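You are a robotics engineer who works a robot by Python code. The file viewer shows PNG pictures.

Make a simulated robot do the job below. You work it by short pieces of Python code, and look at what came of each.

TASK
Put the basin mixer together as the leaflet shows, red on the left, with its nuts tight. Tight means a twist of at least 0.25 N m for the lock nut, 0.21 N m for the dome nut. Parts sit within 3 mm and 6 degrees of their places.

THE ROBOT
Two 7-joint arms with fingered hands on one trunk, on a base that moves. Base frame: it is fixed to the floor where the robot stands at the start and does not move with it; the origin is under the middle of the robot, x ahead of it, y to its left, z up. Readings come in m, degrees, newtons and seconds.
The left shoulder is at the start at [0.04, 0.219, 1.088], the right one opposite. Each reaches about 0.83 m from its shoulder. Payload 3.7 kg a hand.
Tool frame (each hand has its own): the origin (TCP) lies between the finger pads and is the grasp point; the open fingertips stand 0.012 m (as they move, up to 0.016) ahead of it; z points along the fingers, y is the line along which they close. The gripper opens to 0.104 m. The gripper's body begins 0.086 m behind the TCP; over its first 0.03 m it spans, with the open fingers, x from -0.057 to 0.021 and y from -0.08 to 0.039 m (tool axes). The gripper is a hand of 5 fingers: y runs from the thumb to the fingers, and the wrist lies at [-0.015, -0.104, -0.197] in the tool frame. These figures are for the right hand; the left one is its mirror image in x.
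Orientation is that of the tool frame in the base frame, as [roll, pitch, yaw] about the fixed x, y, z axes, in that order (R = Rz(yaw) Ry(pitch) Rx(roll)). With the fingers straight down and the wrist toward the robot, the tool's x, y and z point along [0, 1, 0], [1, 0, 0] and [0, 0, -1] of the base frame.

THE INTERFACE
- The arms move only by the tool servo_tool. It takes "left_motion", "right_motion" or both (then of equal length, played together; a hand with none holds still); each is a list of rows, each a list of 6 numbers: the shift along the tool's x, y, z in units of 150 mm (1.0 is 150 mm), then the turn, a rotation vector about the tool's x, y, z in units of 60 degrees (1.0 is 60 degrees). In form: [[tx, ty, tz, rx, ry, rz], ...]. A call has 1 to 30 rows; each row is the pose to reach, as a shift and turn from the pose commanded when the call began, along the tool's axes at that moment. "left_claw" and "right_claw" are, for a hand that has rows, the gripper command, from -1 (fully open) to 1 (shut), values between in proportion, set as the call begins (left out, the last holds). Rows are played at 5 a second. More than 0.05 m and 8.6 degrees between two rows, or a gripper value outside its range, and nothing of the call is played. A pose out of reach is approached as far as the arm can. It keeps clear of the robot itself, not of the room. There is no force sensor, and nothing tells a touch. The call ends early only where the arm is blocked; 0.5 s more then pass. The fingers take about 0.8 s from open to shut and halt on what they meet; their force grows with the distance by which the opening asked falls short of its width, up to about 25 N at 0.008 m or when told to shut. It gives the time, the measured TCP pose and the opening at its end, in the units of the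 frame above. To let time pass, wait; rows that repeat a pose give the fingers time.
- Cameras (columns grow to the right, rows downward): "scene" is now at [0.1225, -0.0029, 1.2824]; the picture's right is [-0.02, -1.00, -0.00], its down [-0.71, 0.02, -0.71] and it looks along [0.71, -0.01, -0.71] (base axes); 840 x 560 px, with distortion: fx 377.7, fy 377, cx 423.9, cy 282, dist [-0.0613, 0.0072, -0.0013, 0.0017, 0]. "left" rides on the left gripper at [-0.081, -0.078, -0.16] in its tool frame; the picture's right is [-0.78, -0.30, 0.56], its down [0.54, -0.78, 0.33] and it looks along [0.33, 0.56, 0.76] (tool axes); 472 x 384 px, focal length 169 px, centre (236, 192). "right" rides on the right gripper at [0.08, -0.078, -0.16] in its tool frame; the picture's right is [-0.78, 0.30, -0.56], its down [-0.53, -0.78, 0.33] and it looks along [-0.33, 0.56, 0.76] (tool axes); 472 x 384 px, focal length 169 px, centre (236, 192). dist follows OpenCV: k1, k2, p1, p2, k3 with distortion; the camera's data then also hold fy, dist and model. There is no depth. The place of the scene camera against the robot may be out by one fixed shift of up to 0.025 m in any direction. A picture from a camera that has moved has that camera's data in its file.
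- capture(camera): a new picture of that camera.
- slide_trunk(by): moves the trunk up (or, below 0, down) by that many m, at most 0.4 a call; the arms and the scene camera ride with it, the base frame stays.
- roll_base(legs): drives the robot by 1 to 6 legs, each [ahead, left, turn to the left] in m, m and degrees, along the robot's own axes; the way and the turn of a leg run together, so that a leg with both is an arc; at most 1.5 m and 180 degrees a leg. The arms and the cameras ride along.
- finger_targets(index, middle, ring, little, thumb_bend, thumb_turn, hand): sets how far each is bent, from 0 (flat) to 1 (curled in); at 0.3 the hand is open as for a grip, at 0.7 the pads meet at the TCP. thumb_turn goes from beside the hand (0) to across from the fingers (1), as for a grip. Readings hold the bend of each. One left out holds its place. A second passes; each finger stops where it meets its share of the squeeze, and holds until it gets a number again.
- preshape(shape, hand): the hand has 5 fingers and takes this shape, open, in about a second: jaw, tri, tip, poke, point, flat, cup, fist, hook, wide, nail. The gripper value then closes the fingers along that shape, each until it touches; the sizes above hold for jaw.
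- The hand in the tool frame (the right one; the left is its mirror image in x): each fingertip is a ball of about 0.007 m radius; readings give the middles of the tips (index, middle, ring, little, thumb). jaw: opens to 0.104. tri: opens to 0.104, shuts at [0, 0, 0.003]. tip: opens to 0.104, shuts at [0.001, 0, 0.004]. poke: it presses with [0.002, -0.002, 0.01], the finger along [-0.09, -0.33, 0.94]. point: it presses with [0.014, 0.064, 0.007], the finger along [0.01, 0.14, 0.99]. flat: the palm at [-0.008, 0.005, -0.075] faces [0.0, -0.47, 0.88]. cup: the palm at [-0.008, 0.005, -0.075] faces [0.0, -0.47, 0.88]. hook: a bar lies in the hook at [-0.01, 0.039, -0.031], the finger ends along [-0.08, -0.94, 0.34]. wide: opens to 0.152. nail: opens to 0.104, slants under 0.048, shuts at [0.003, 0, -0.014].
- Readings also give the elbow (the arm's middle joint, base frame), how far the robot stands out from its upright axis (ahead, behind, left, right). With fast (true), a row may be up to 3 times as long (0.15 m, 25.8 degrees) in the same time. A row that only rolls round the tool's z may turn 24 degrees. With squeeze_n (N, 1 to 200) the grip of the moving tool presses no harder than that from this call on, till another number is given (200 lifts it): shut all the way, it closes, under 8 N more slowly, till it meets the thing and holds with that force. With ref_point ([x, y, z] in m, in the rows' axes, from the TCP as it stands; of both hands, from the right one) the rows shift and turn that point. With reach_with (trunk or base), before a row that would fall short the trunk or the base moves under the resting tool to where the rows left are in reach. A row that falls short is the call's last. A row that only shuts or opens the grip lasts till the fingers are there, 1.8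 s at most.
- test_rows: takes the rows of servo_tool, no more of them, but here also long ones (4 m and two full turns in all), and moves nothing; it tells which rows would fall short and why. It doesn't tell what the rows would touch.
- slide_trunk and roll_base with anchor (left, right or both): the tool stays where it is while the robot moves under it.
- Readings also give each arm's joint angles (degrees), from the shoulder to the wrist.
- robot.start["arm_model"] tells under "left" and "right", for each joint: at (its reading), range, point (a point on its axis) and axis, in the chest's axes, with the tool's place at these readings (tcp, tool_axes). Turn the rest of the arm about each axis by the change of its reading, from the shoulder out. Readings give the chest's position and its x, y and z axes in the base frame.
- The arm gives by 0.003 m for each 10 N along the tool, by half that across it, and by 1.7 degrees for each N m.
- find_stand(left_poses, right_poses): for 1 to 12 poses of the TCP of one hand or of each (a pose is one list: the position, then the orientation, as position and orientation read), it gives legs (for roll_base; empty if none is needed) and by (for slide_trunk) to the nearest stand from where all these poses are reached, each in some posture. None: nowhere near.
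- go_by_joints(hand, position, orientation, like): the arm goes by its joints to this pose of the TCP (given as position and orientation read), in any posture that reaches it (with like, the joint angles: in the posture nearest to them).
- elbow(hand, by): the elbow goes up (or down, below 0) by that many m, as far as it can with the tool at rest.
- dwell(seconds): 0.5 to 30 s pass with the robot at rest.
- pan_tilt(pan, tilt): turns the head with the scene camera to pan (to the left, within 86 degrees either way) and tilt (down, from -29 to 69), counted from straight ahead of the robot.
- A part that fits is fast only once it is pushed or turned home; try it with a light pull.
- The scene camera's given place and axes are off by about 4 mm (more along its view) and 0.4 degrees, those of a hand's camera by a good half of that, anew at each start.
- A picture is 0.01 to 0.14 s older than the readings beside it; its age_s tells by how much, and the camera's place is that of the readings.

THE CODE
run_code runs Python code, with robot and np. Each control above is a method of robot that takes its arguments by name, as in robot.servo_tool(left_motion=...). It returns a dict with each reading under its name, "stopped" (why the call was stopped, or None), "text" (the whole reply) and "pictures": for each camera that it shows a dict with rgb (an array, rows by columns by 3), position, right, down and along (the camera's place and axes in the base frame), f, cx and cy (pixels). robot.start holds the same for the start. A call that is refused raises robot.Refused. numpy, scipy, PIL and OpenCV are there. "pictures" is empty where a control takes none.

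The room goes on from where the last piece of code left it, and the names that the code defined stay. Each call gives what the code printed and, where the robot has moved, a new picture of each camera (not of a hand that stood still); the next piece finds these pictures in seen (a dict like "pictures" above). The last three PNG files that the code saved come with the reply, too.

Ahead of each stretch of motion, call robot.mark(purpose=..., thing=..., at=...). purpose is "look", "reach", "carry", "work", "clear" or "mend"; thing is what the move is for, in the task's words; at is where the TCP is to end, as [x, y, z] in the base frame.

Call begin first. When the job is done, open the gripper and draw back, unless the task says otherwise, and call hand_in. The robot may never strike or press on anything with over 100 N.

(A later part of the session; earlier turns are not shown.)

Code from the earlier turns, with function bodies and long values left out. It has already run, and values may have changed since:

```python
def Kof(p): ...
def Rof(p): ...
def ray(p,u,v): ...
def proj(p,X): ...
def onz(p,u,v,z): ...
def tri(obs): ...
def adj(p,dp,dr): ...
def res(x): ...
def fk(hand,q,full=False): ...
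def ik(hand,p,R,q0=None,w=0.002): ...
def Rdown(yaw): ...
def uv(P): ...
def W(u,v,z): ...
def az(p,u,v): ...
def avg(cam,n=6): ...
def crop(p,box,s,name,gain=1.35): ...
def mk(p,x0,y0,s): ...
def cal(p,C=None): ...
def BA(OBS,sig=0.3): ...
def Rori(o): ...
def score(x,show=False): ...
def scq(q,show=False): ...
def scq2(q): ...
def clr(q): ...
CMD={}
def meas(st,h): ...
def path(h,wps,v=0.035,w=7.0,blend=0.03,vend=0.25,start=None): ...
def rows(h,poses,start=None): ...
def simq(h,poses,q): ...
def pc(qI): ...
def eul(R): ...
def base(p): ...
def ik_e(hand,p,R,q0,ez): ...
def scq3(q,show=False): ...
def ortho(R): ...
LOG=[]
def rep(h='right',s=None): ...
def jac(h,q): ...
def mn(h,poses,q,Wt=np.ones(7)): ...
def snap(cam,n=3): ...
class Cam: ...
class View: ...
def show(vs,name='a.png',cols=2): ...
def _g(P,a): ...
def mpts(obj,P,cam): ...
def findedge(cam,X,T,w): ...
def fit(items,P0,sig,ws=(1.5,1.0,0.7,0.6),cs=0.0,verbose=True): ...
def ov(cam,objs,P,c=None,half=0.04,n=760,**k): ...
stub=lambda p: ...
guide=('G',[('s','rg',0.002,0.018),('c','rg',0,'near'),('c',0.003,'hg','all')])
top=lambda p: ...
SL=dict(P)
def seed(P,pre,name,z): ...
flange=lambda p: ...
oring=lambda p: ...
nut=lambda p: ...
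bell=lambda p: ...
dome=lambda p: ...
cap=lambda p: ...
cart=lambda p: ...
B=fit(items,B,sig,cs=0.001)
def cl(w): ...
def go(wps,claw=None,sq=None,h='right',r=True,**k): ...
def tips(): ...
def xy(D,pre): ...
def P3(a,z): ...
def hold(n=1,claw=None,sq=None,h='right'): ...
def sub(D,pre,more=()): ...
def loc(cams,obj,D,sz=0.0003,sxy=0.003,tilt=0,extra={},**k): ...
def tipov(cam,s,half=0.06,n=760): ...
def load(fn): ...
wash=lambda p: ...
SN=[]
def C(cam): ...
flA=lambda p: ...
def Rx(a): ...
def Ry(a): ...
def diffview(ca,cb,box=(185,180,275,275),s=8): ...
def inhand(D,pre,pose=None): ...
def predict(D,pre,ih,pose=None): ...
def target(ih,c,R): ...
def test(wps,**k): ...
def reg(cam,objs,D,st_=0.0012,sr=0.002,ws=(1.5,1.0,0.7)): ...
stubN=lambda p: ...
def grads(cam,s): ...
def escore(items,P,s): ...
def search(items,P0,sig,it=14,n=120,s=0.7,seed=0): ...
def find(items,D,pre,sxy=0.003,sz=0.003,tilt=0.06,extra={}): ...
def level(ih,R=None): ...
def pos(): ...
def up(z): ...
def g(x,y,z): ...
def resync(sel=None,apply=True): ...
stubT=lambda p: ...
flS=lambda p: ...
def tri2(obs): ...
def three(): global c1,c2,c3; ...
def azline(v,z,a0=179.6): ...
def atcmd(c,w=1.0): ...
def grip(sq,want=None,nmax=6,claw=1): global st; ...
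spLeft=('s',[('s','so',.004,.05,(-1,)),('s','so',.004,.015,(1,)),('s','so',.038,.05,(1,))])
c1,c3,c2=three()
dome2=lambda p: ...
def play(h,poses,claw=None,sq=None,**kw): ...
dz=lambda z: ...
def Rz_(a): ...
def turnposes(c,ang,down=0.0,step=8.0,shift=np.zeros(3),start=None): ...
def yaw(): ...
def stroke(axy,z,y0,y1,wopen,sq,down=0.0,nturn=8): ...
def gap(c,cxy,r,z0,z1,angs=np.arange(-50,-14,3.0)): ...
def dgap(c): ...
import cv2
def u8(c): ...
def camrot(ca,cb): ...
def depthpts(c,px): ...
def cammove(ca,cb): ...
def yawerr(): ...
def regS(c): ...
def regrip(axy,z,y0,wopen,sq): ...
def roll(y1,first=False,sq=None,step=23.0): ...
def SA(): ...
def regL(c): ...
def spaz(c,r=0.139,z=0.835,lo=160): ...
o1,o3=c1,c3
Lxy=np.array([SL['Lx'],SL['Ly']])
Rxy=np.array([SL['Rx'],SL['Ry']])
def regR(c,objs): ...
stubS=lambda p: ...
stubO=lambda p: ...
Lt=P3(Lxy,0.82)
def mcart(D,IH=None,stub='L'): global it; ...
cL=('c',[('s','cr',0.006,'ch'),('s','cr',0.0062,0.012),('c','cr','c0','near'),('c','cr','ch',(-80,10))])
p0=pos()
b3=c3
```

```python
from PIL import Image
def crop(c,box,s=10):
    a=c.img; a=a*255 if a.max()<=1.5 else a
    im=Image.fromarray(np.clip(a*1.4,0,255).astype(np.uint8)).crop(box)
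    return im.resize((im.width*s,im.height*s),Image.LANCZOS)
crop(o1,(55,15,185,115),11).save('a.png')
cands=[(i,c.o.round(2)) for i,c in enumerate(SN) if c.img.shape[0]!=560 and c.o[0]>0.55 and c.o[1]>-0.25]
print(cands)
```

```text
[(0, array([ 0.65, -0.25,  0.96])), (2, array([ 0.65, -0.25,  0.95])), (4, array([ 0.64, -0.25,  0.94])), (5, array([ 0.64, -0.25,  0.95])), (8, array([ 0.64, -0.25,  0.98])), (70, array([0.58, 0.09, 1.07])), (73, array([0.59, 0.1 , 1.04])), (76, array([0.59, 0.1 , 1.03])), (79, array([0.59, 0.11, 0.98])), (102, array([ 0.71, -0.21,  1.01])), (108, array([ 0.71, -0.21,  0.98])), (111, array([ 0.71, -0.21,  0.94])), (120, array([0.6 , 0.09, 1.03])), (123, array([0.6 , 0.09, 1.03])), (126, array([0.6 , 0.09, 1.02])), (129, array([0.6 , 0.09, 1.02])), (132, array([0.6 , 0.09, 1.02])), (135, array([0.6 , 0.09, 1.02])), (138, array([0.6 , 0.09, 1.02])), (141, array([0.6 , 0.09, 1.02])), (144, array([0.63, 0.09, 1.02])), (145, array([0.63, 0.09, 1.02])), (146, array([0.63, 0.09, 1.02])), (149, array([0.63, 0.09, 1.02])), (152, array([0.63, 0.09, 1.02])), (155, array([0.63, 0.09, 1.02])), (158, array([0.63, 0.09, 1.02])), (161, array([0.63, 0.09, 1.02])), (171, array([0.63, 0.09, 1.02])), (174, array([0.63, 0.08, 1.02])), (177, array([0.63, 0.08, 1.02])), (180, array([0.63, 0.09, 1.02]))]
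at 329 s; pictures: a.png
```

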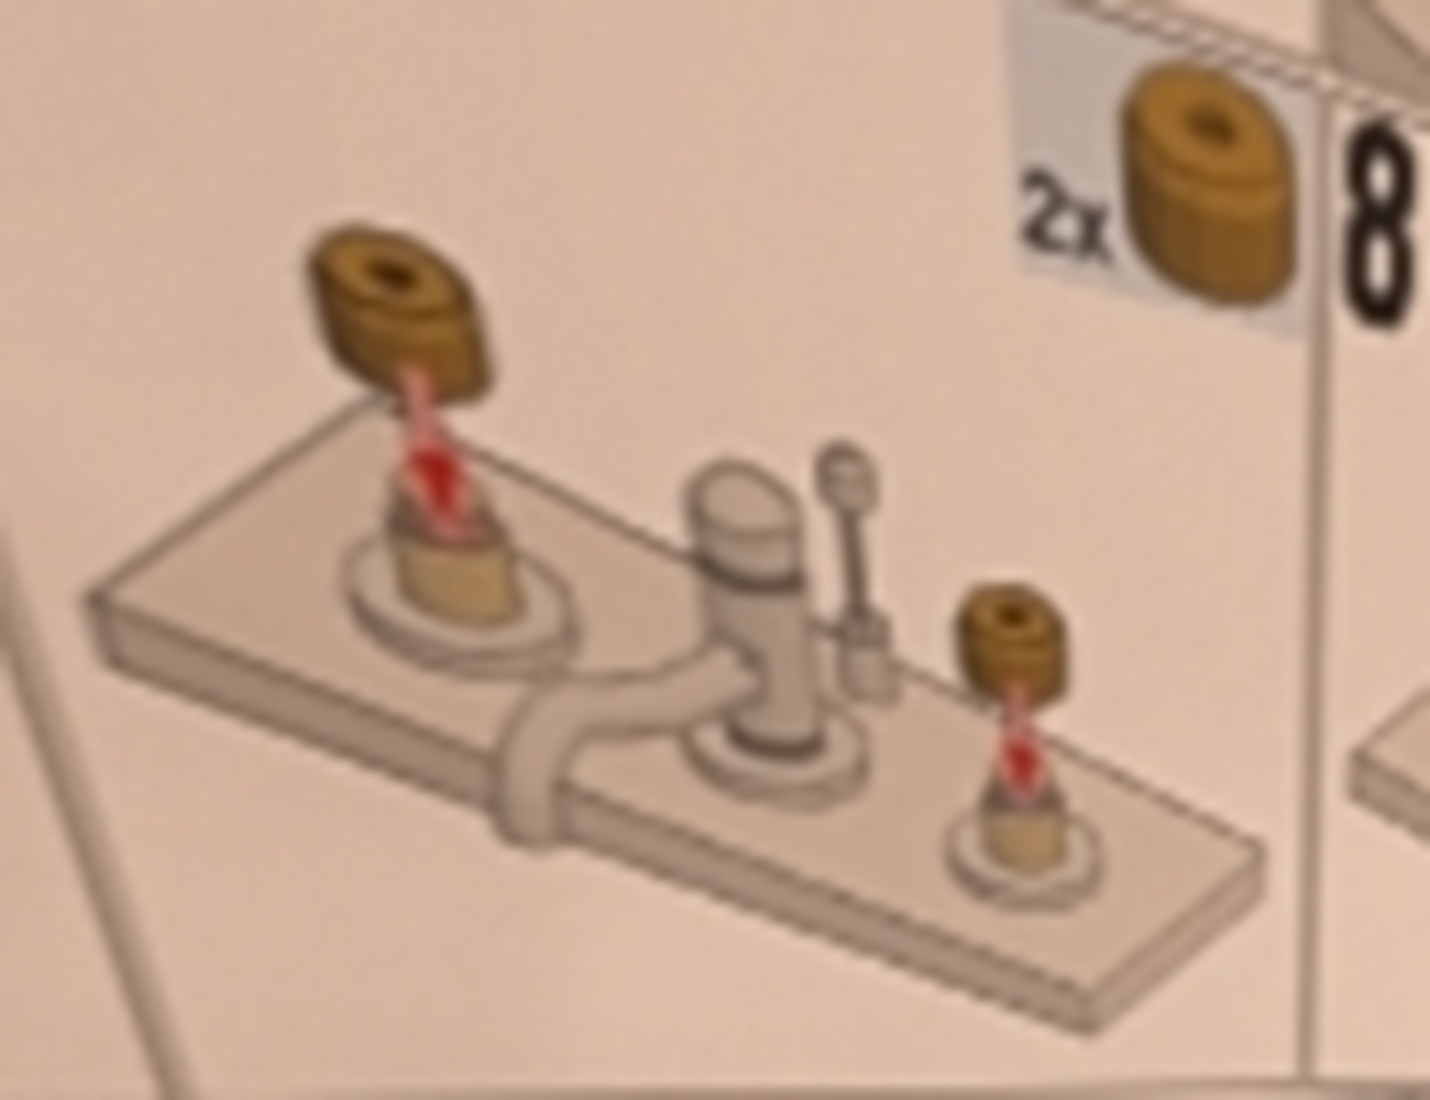

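```python
def leaf(c,v0,v1,z0,z1,n=900,k=0.0):
    vs=np.linspace(v0,v1,n); m=int(n*(z1-z0)*1.118/abs(v1-v0)); zs=np.linspace(z1,z0,m)
    V,Z_=np.meshgrid(vs,zs); X=np.c_[(0.72+k+0.5*(Z_-0.765)).ravel(),V.ravel(),Z_.ravel()]
    p=c.pr(X).astype(np.float32); a=c.img; a=a*255 if a.max()<=1.5 else a
    return np.clip(cv2.remap(a.astype(np.float32),p[:,0].reshape(m,n),p[:,1].reshape(m,n),cv2.INTER_LANCZOS4)*1.4,0,255).astype(np.uint8)
ims=[leaf(SN[i],0.26,0.02,0.82,0.93,n=1400) for i in (79,120)]
Image.fromarray(np.vstack(ims)).save('a.png')
best=sorted([(np.linalg.norm(c.o[:2]-Rxy),i) for i,c in enumerate(SN) if c.img.shape[0]!=560])[:6]; print(best)
show([View(SN[i],P3(Rxy,0.80),0.025) for _,i in best[:2]]+[View(SN[i],P3(Lxy,0.80),0.025) for i in (79,120)],name='b.png')
```

```text
[(np.float64(0.10834038863514539), 117), (np.float64(0.11438666464617568), 114), (np.float64(0.12385834948905977), 21), (np.float64(0.12657227464831922), 24), (np.float64(0.13206562032182398), 4), (np.float64(0.1321366101159274), 8)]
at 329 s; pictures: a.png, b.png
```

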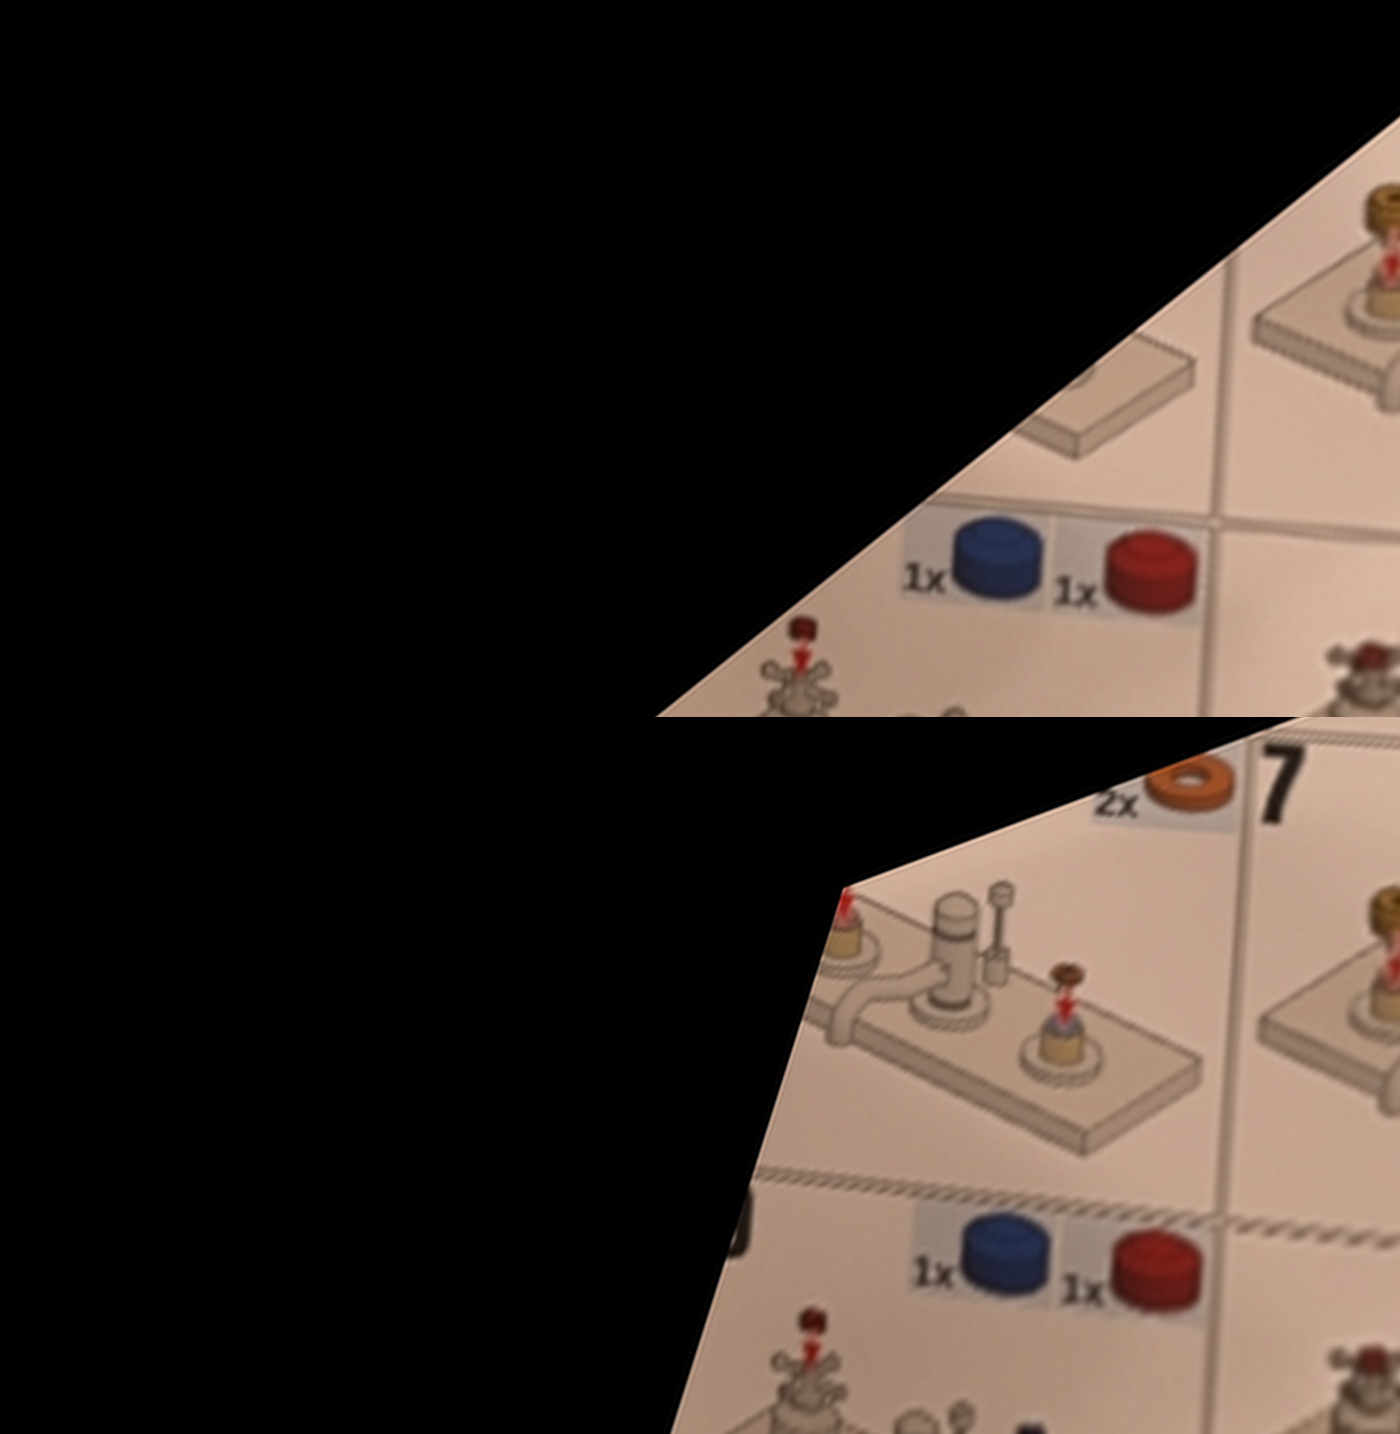

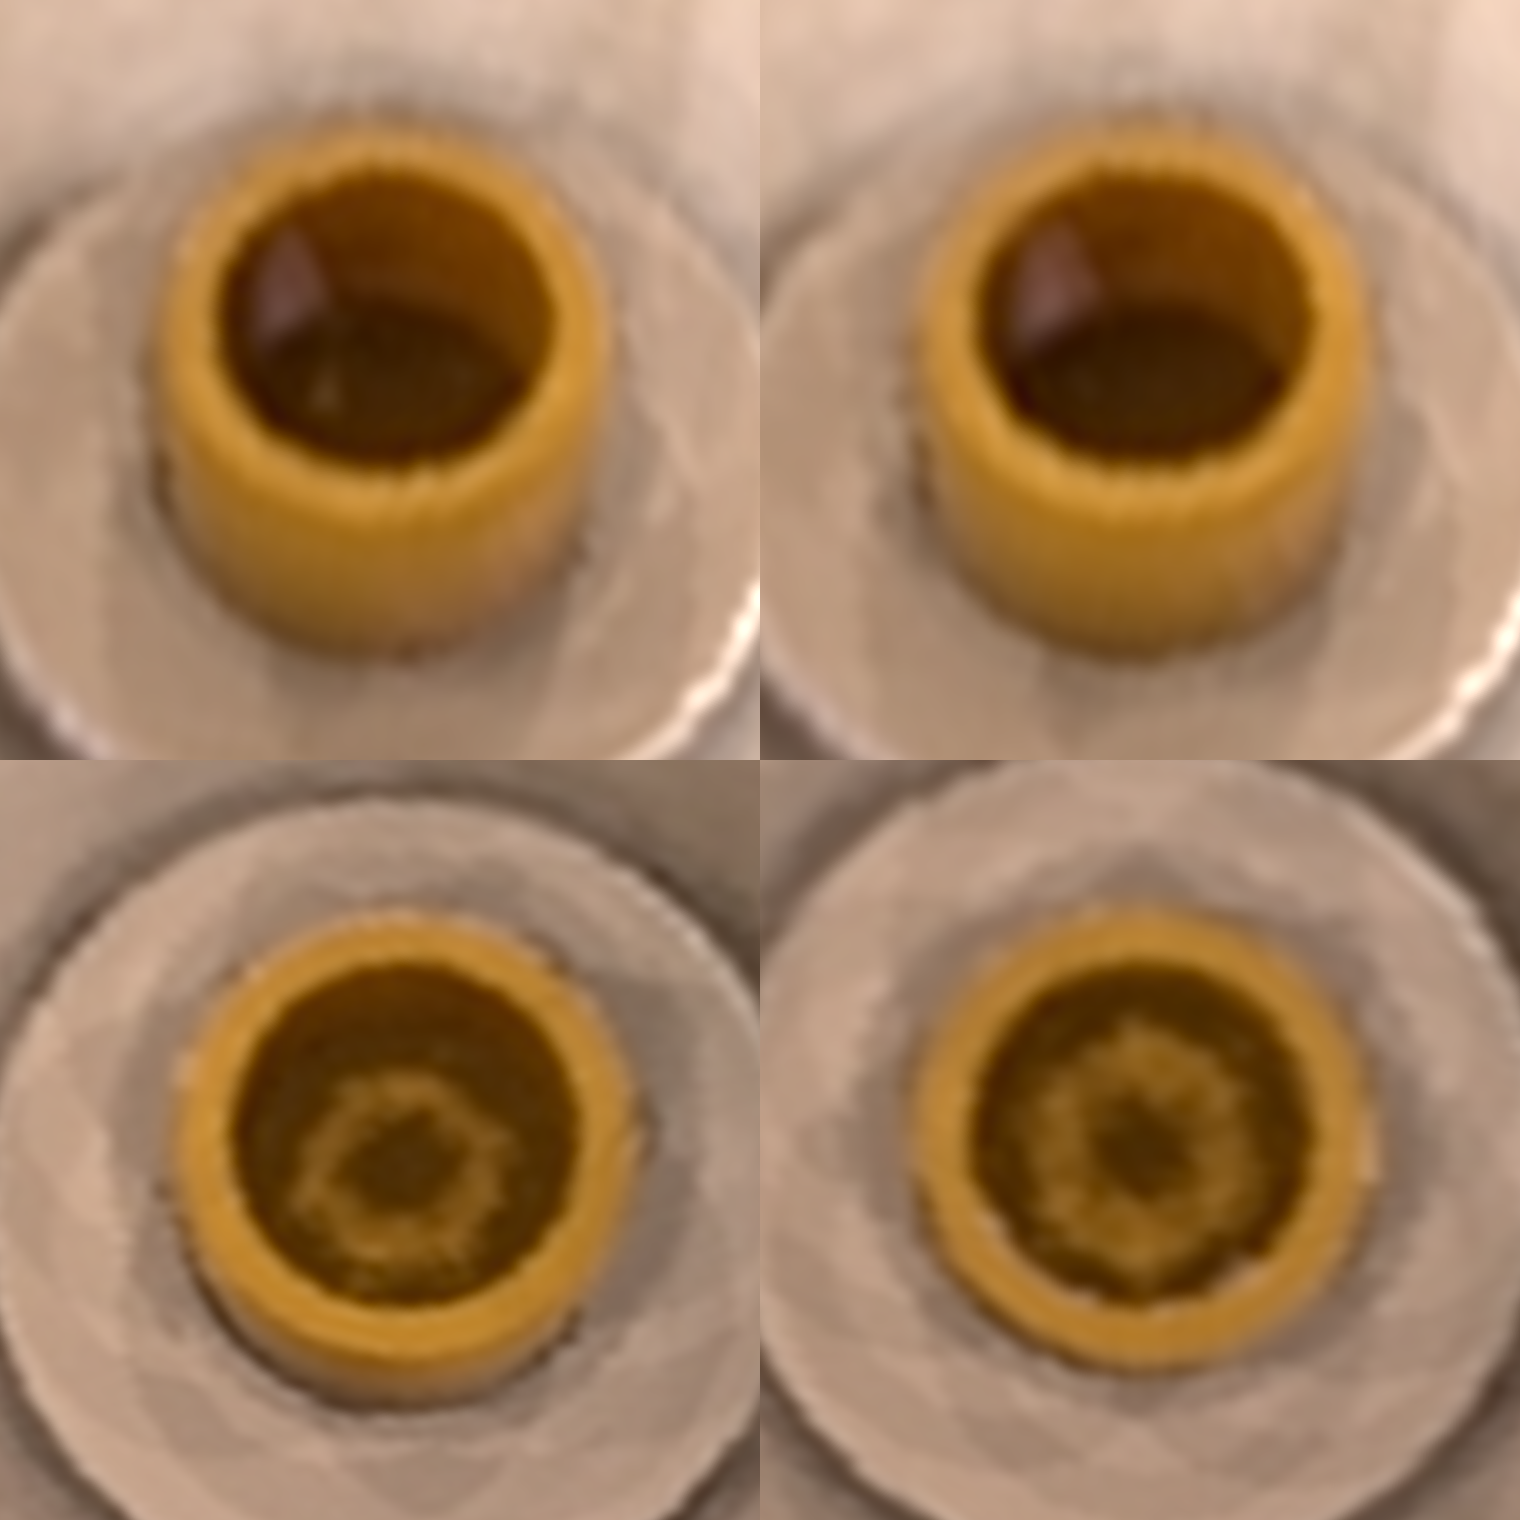

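```python
p0=pos()
robot.mark(purpose='clear',thing='red cartridge',at=base(p0+dz(0.07)))
go([(p0+dz(0.003),None,0.003)],r=False)
hold(1,claw=cl(0.04))
bxy=xy(B,'cb')+[0.0005,0.0005]; R=Rdown(20)
wps=[(p0+np.array([0.002,0,0.055]),None,0.02),(np.array([0.60,0.04,0.91]),Rdown(30),0.04),(np.array([0.62,-0.12,0.91]),R,0.045),(P3(bxy,0.89),R,0.04),(P3(bxy,0.855),R,0.03)]
robot.mark(purpose='reach',thing='blue cartridge',at=base(P3(bxy,0.79)))
go(wps)
three(); atcmd(c1)
D=dict(B); it=[(c1,cart('cb'))]
D=search(it,D,{'cbx':0.003,'cby':0.003}); D=fit(it,D,{'cbx':0.003,'cby':0.003})
show([ov(c1,[cart('cb')],D,P3(bxy,0.795),0.05),View(c3,P3(Lxy,0.82),0.04)])
print('mean err',np.mean([LOG[i][2][0]-LOG[i][1][0] for i in range(-12,0)],axis=0)*1000)
```

```text
right t 330.5 at [0.595  0.0781 0.8264] err mm [ 1.   0.9 -2. ] rot [-0.35  0.15 -0.11] w 0.0412 elb [ 0.541 -0.26   1.046] q [82, -14, -94, 86, -132, 80, -113]
right t 333.8 at [ 0.7113 -0.2282  0.8559] err mm [-1.3 -1.5  0.9] rot [-0.19 -0.07 -0.2 ] w 0.0403 elb [ 0.496 -0.543  1.05 ] q [81, 40, -86, 110, -127, 68, -125]
cbx=715.1(0.2) cby=-225.6(0.1) | med res 0.21 px
mean err [ 0.1047 -0.0866 -1.0045]
at 334 s; pictures: scene, right, a.png
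```

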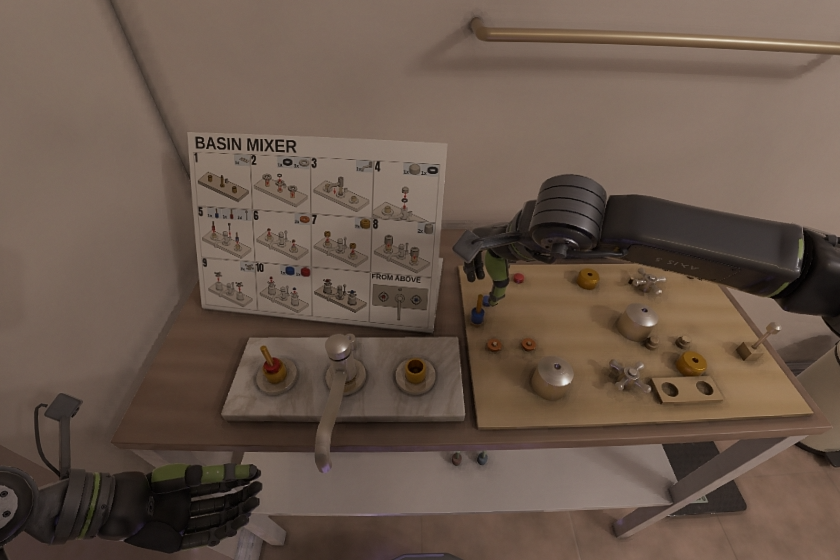

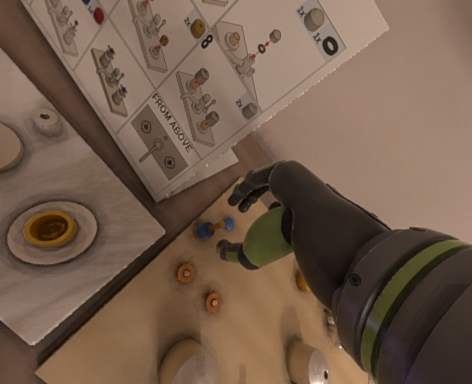

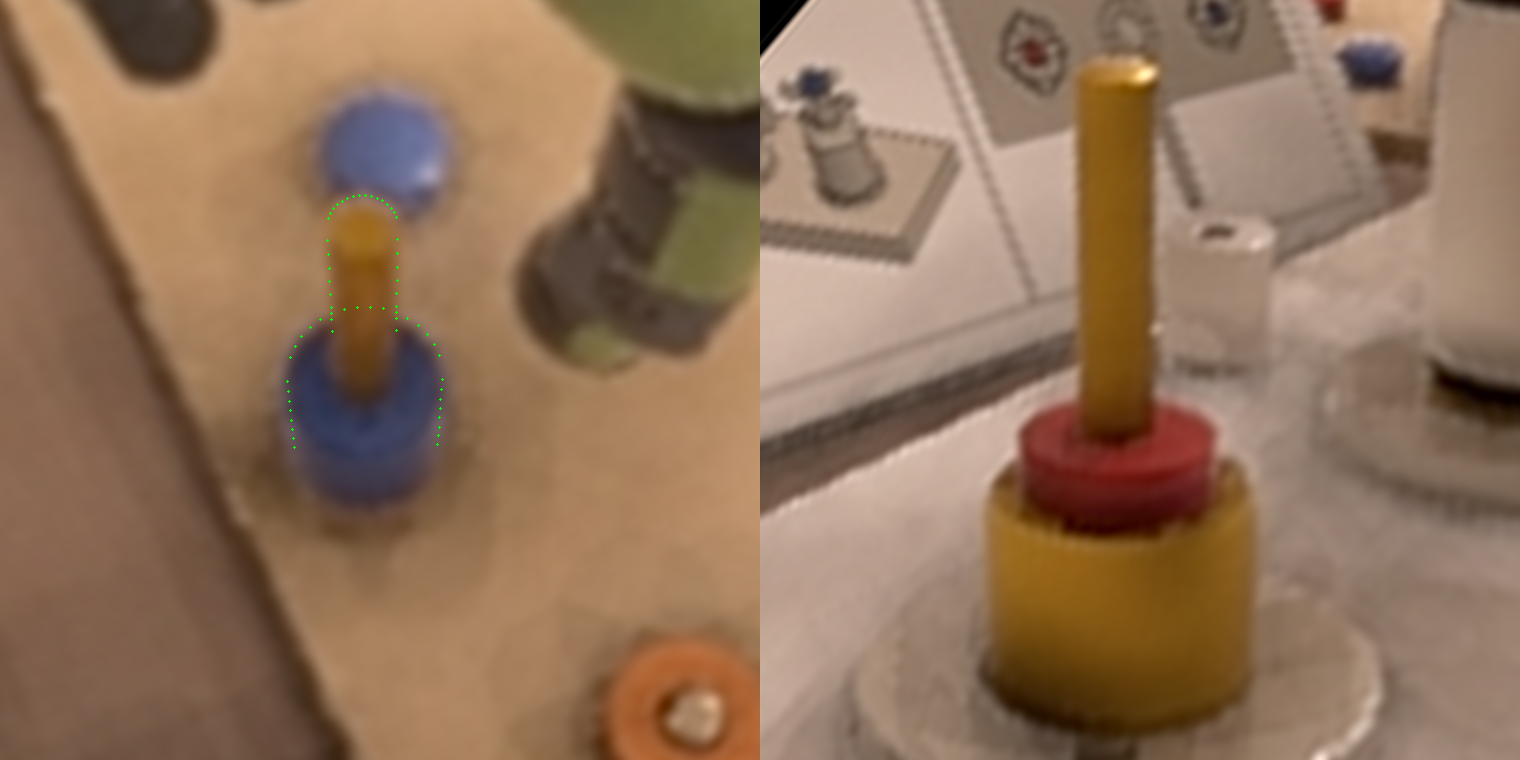

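```python
CMD['right']=(CMD['right'][0]+dz(-0.001),CMD['right'][1])
B.update(ch=0.0257,sh=0.064,cr=0.0102); atcmd(c1)
D=dict(B); D.update(cbx=0.7145,cby=-0.2257)
D=search(it,D,{'cbx':0.002,'cby':0.002}); D=fit(it,D,{'cbx':0.003,'cby':0.003})
bxy=xy(D,'cb'); assert np.linalg.norm(bxy-[0.7135,-0.226])<0.003
t=P3(bxy,0.7905)-0.0005*R[:,1]
go([(t+dz(0.04),R,0.02),(t+dz(0.01),R,0.02),(t,R,0.01)])
print(grip(10,want=0.024))
three(); atcmd(c1)
show([ov(c1,[cart('cb')],D,P3(bxy,0.795),0.04),View(c2,P3(bxy,0.795),0.04)])
```

```text
cbx=715.8(0.2) cby=-225.9(0.1) | med res 0.19 px
right t 335.2 at [ 0.7142 -0.2277  0.791 ] err mm [-1.2 -1.7  0.5] rot [-0.19 -0.07 -0.2 ] w 0.0403 elb [ 0.494 -0.54   1.019] q [74, 39, -89, 106, -135, 62, -123]
right t 337.1 at [ 0.7142 -0.2279  0.7912] err mm [-1.2 -1.9  0.7] rot [-0.19 -0.07 -0.3 ] w 0.0132 elb [ 0.494 -0.54   1.019] q [74, 39, -89, 106, -135, 62, -123]
 w 0.0132
[[ 0.0096  0.017   0.0047]
 [-0.0087  0.011   0.0027]
 [-0.0006 -0.0139  0.0033]]
True
at 338 s; pictures: scene, right, a.png
```

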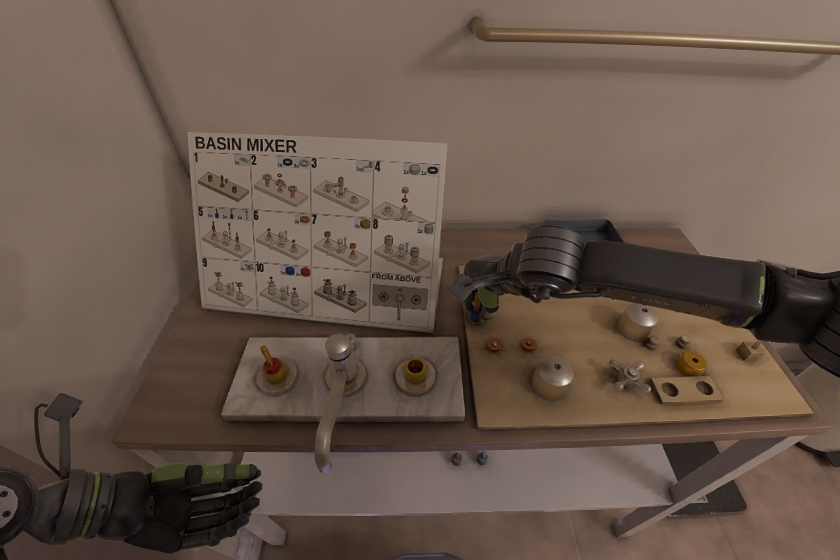

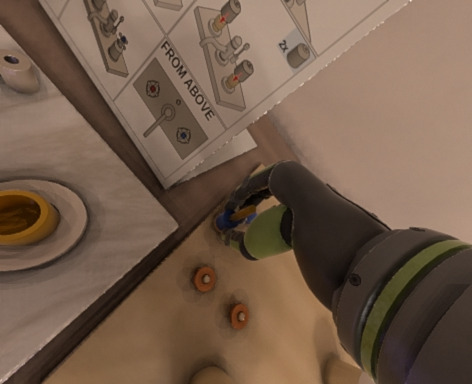

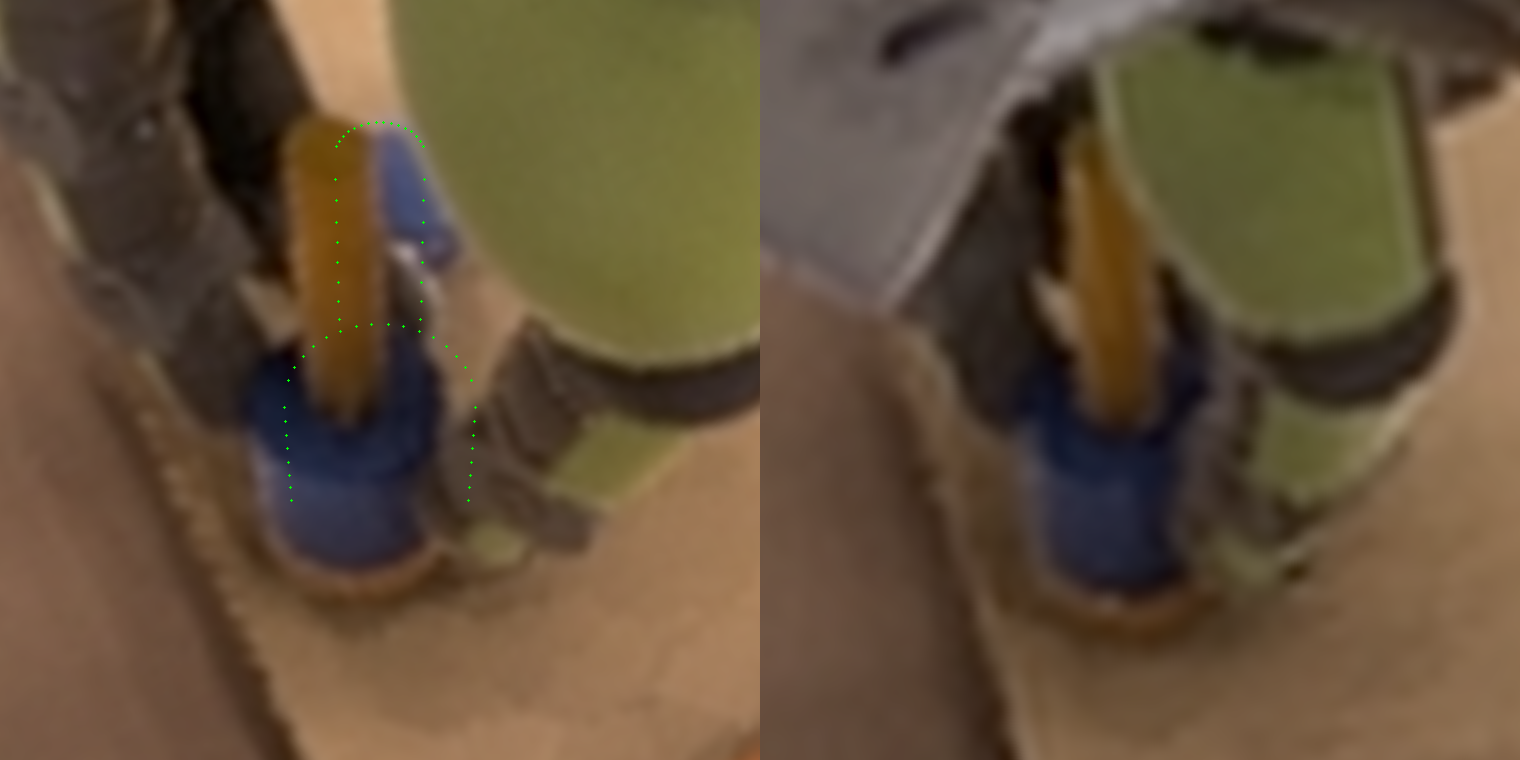

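```python
t=P3(Rxy+[0.001,0.0],0.841)-0.0035*R[:,0]
robot.mark(purpose='carry',thing='blue cartridge',at=base(t-dz(0.015)))
go([(pos()+dz(0.02),None,0.01),(pos()+np.array([-0.01,0.005,0.065]),None,0.03),(t+dz(0.02),None,0.035),(t,None,0.01)])
three()
regR(c1,[flS('L'),flS('M'),flS('R'),stubO('R'),guide]); regS(c2); reg(c3,[flS('L'),stubO('L'),spLeft,flS('M')],SL,ws=(2,1.5,1,0.7))
D=dict(SL); D.update(cx=Rxy[0],cy=Rxy[1],cz=0.815,cr=0.0102,ch=0.0255,sr=0.0041,sh=0.064,cb=0,ca=0,c0=0.0057,rb=0.0088)
Rt=P3(Rxy,0.835)
cR=('c',[('s','cr',0.004,0.02,(-1,)),('c','cr','c0',(-70,40)),('c','sr','sh','far'),('s','sr',0.035,0.06)])
cS=('c',[('s','cr',0.004,0.02,(-1,)),('c','cr','c0',(-70,40))])
show([ov(c1,[cR,stubT('R')],D,Rt,0.045),ov(c3,[cL,stubT('R')],D,Rt,0.045),ov(c2,[cS,stubT('R')],D,Rt,0.045)])
```

```text
right t 340.5 at [ 0.6003 -0.1254  0.8416] err mm [-0.4  0.3  0.6] rot [-0.19 -0.07 -0.3 ] w 0.0131 elb [ 0.531 -0.47   1.028] q [78, 24, -89, 124, -137, 86, -100]
reg right [-0.6  0.3 -1.7 -1.4  0.1 -2. ] med 0.20 n 188/207
reg scene [-1.7 -0.9  2.2 -1.   0.7  1.3] med 0.30 n 195/227
reg left [-1.2 -1.6 -0.6  0.9  0.8 -0.5] med 0.29 n 111/122
at 340 s; pictures: scene, right, a.png
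```

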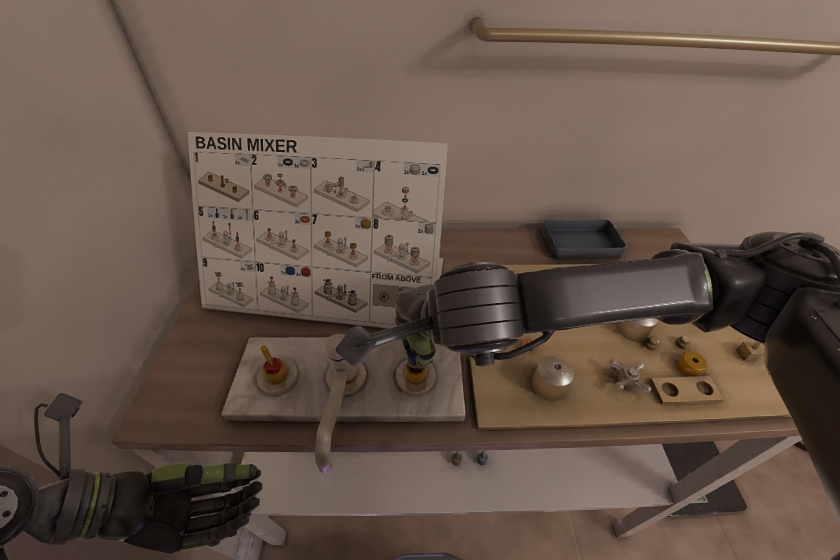

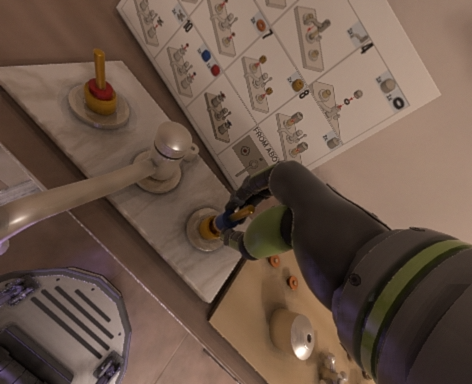

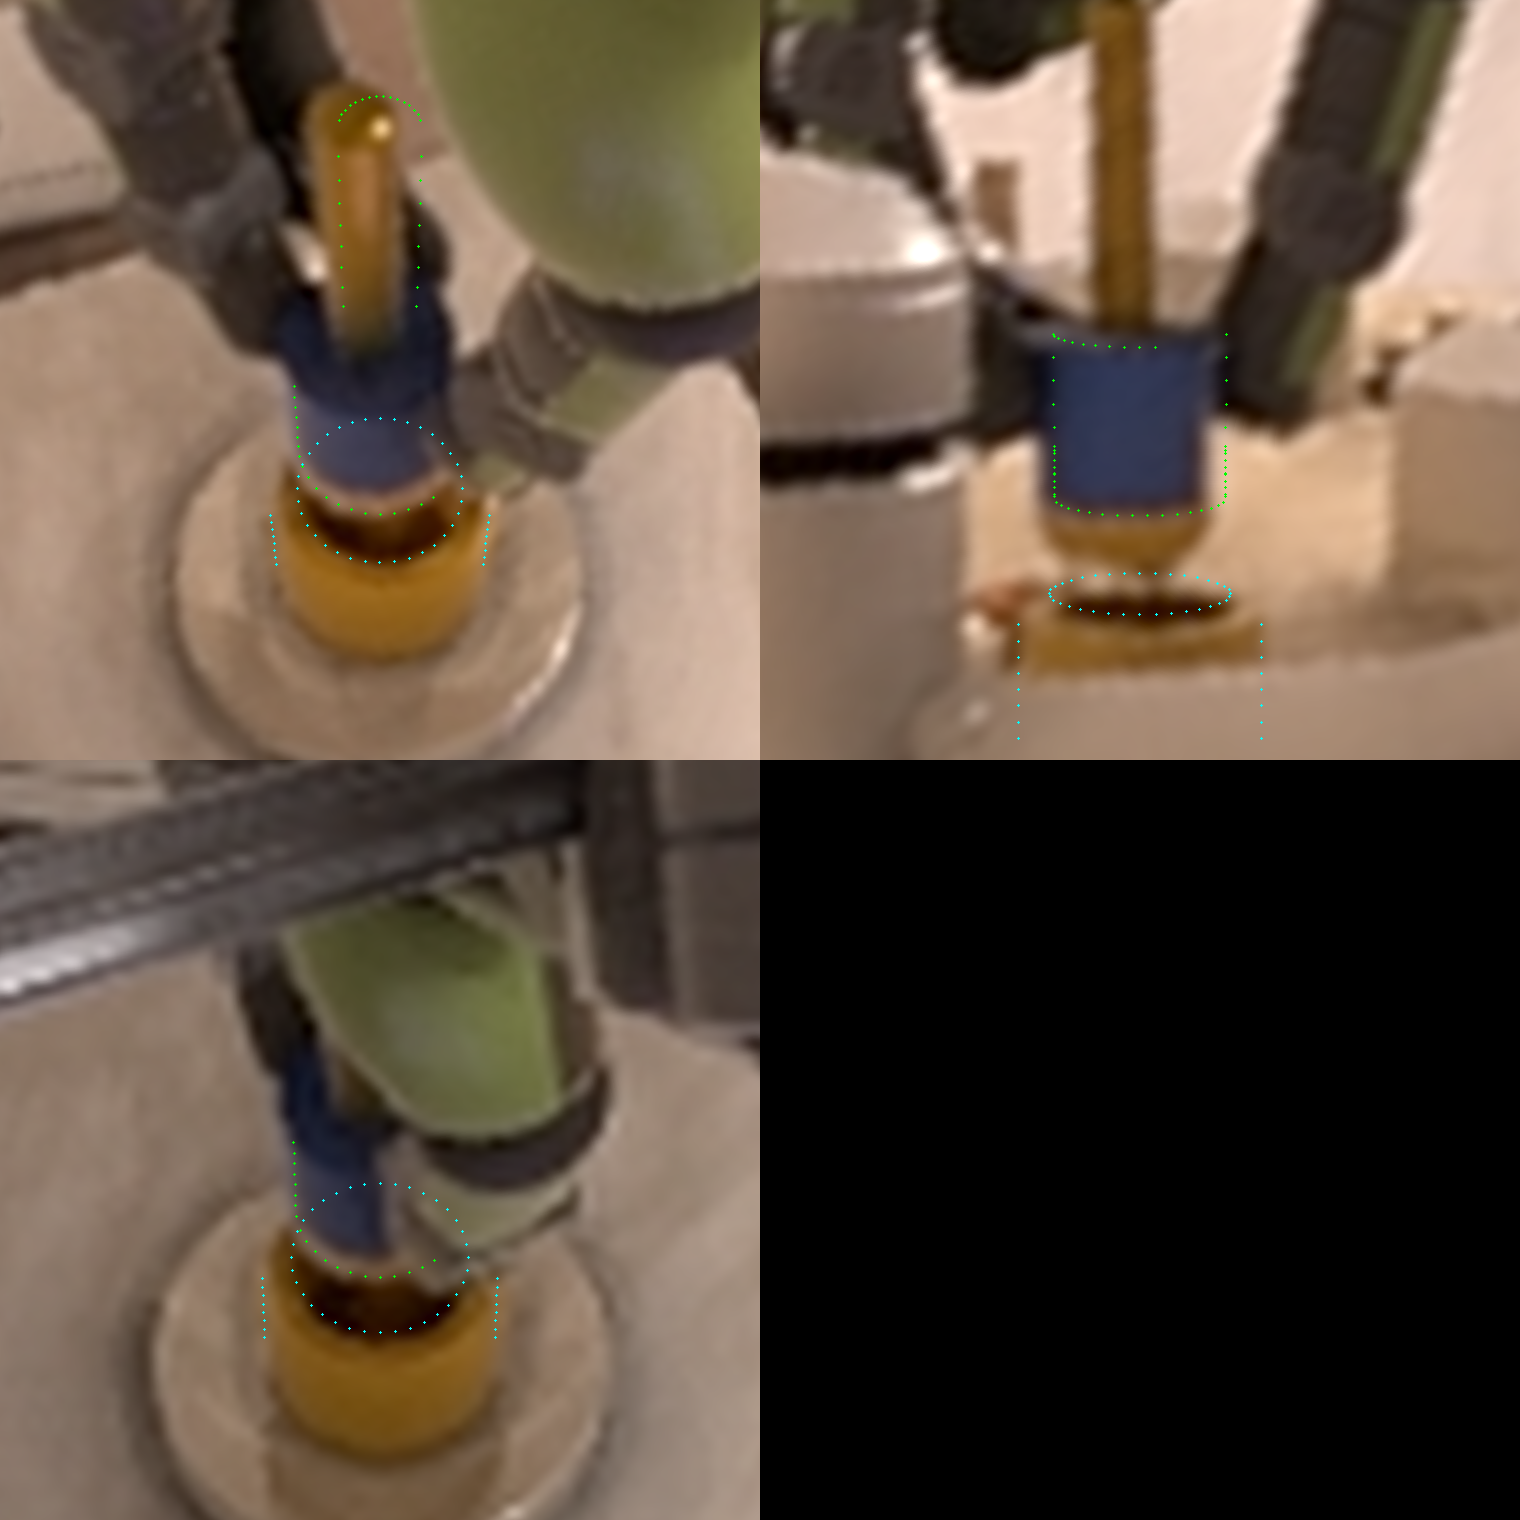

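```python
band=('M',[('c',0.0157,0.0701,(-60,60)),('c',0.0157,0.0664,(-60,60))])
rimR=('R',[('c','ri','hs','near'),('s','ro',0.023,0.027)])
WS=(2.5,2,1.5,1,0.7,0.7)
def regAll(stub,extraL=[],extraR=[],extraS=[]):
    regR(c1,[flS('L'),flS('M'),flS('R'),stubO(stub),guide]+extraR)
    reg(c2,[flS('L'),flS('R'),flS('M'),stubO('L'),stubO('R')]+extraS,SL,ws=WS)
    reg(c3,[flS('L'),stubO('L'),spLeft,flS('M'),band]+extraL,SL,ws=WS)
rimN=('R',[('c','ri','hs','near')])
regAll('R',[rimR],[rimN],[rimN])
cL=('c',[('s','cr',0.004,0.014),('c','cr','c0','near'),('s','sr',0.03,0.06)])
D.update(cx=0.601,cy=-0.121)
it=[(c1,cR),(c3,cL),(c2,cS)]
D=find(it,D,'c',sxy=0.002,sz=0.002,tilt=0.04)
show([ov(c1,[cR,stubT('R')],D,Rt,0.045),ov(c3,[cL,stubT('R'),band],D,Rt,0.045),ov(c2,[cS,stubT('R')],D,Rt,0.045)])
```

```text
reg right [-0.3  0.3 -1.8 -1.6  0.4 -1.2] med 0.20 n 202/223
reg scene [-0.4 -0.2  0.7 -0.3  0.1  0.6] med 0.30 n 154/171
reg left [ 1.  -1.5  1.2  0.8 -0.8 -0.8] med 0.20 n 170/180
cx=600.8(0.2) cy=-122.8(0.2) cz=816.7(0.2) ca=-9.9(4.8) cb=47.5(4.4) | med res 0.19 px
at 340 s; pictures: a.png
```

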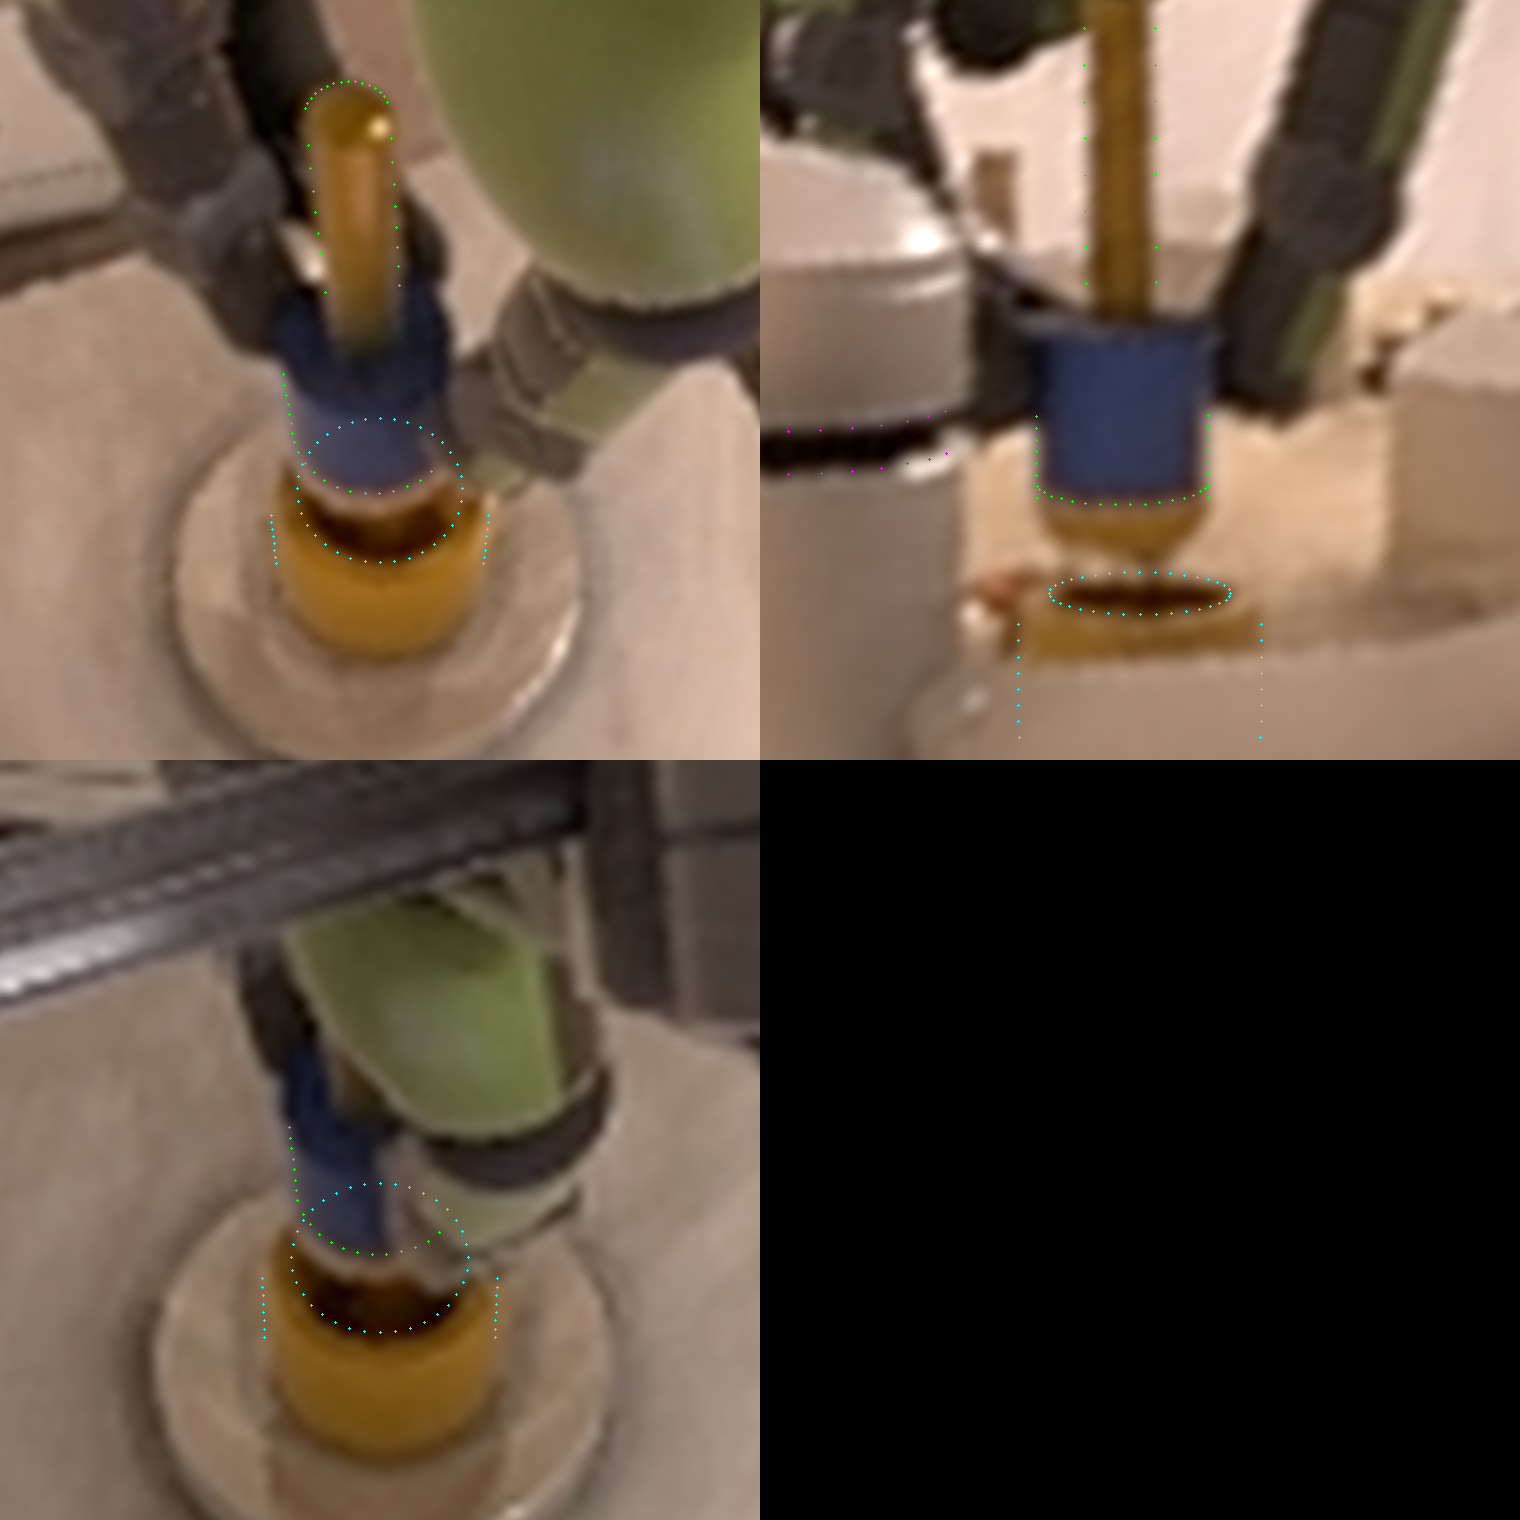

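```python
IH=inhand(D,'c'); print(IH); R=level(IH)
go([(target(IH,P3(Rxy,0.8115),R)[0],R,0.003)],w=3)
three(); regAll('R',[rimR],[rimN],[rimN])
D=predict(D,'c',IH); it=[(c1,cR),(c3,cL),(c2,cS)]
D=find(it,D,'c',sxy=0.001,sz=0.001,tilt=0.02)
Rt=P3(Rxy,0.825)
show([ov(c1,[cR,stubT('R')],D,Rt,0.035),ov(c3,[cL,stubT('R'),band],D,Rt,0.035),ov(c2,[cS,stubT('R')],D,Rt,0.035)])
```

```text
(array([0.0027, 0.0011, 0.0243]), array([ 0.0479,  0.0069, -0.9988]))
right t 341.7 at [ 0.5973 -0.1276  0.8366] err mm [-1.4 -1.1  0.9] rot [-0.42 -0.15 -0.41] w 0.0116 elb [ 0.526 -0.477  1.022] q [77, 26, -89, 125, -139, 83, -100]
reg right [-0.8 -0.6 -0.3 -0.3  0.7 -2.3] med 0.21 n 200/223
reg scene [-0.9 -0.4  0.6 -0.8  0.7  1.2] med 0.30 n 150/171
reg left [-0.2 -2.9  0.4  0.6 -0.4 -1.7] med 0.20 n 171/180
cx=598.7(0.2) cy=-123.3(0.2) cz=812.0(0.2) ca=-7.1(5.1) cb=-22.4(5.0) | med res 0.20 px
at 342 s; pictures: scene, right, a.png
```

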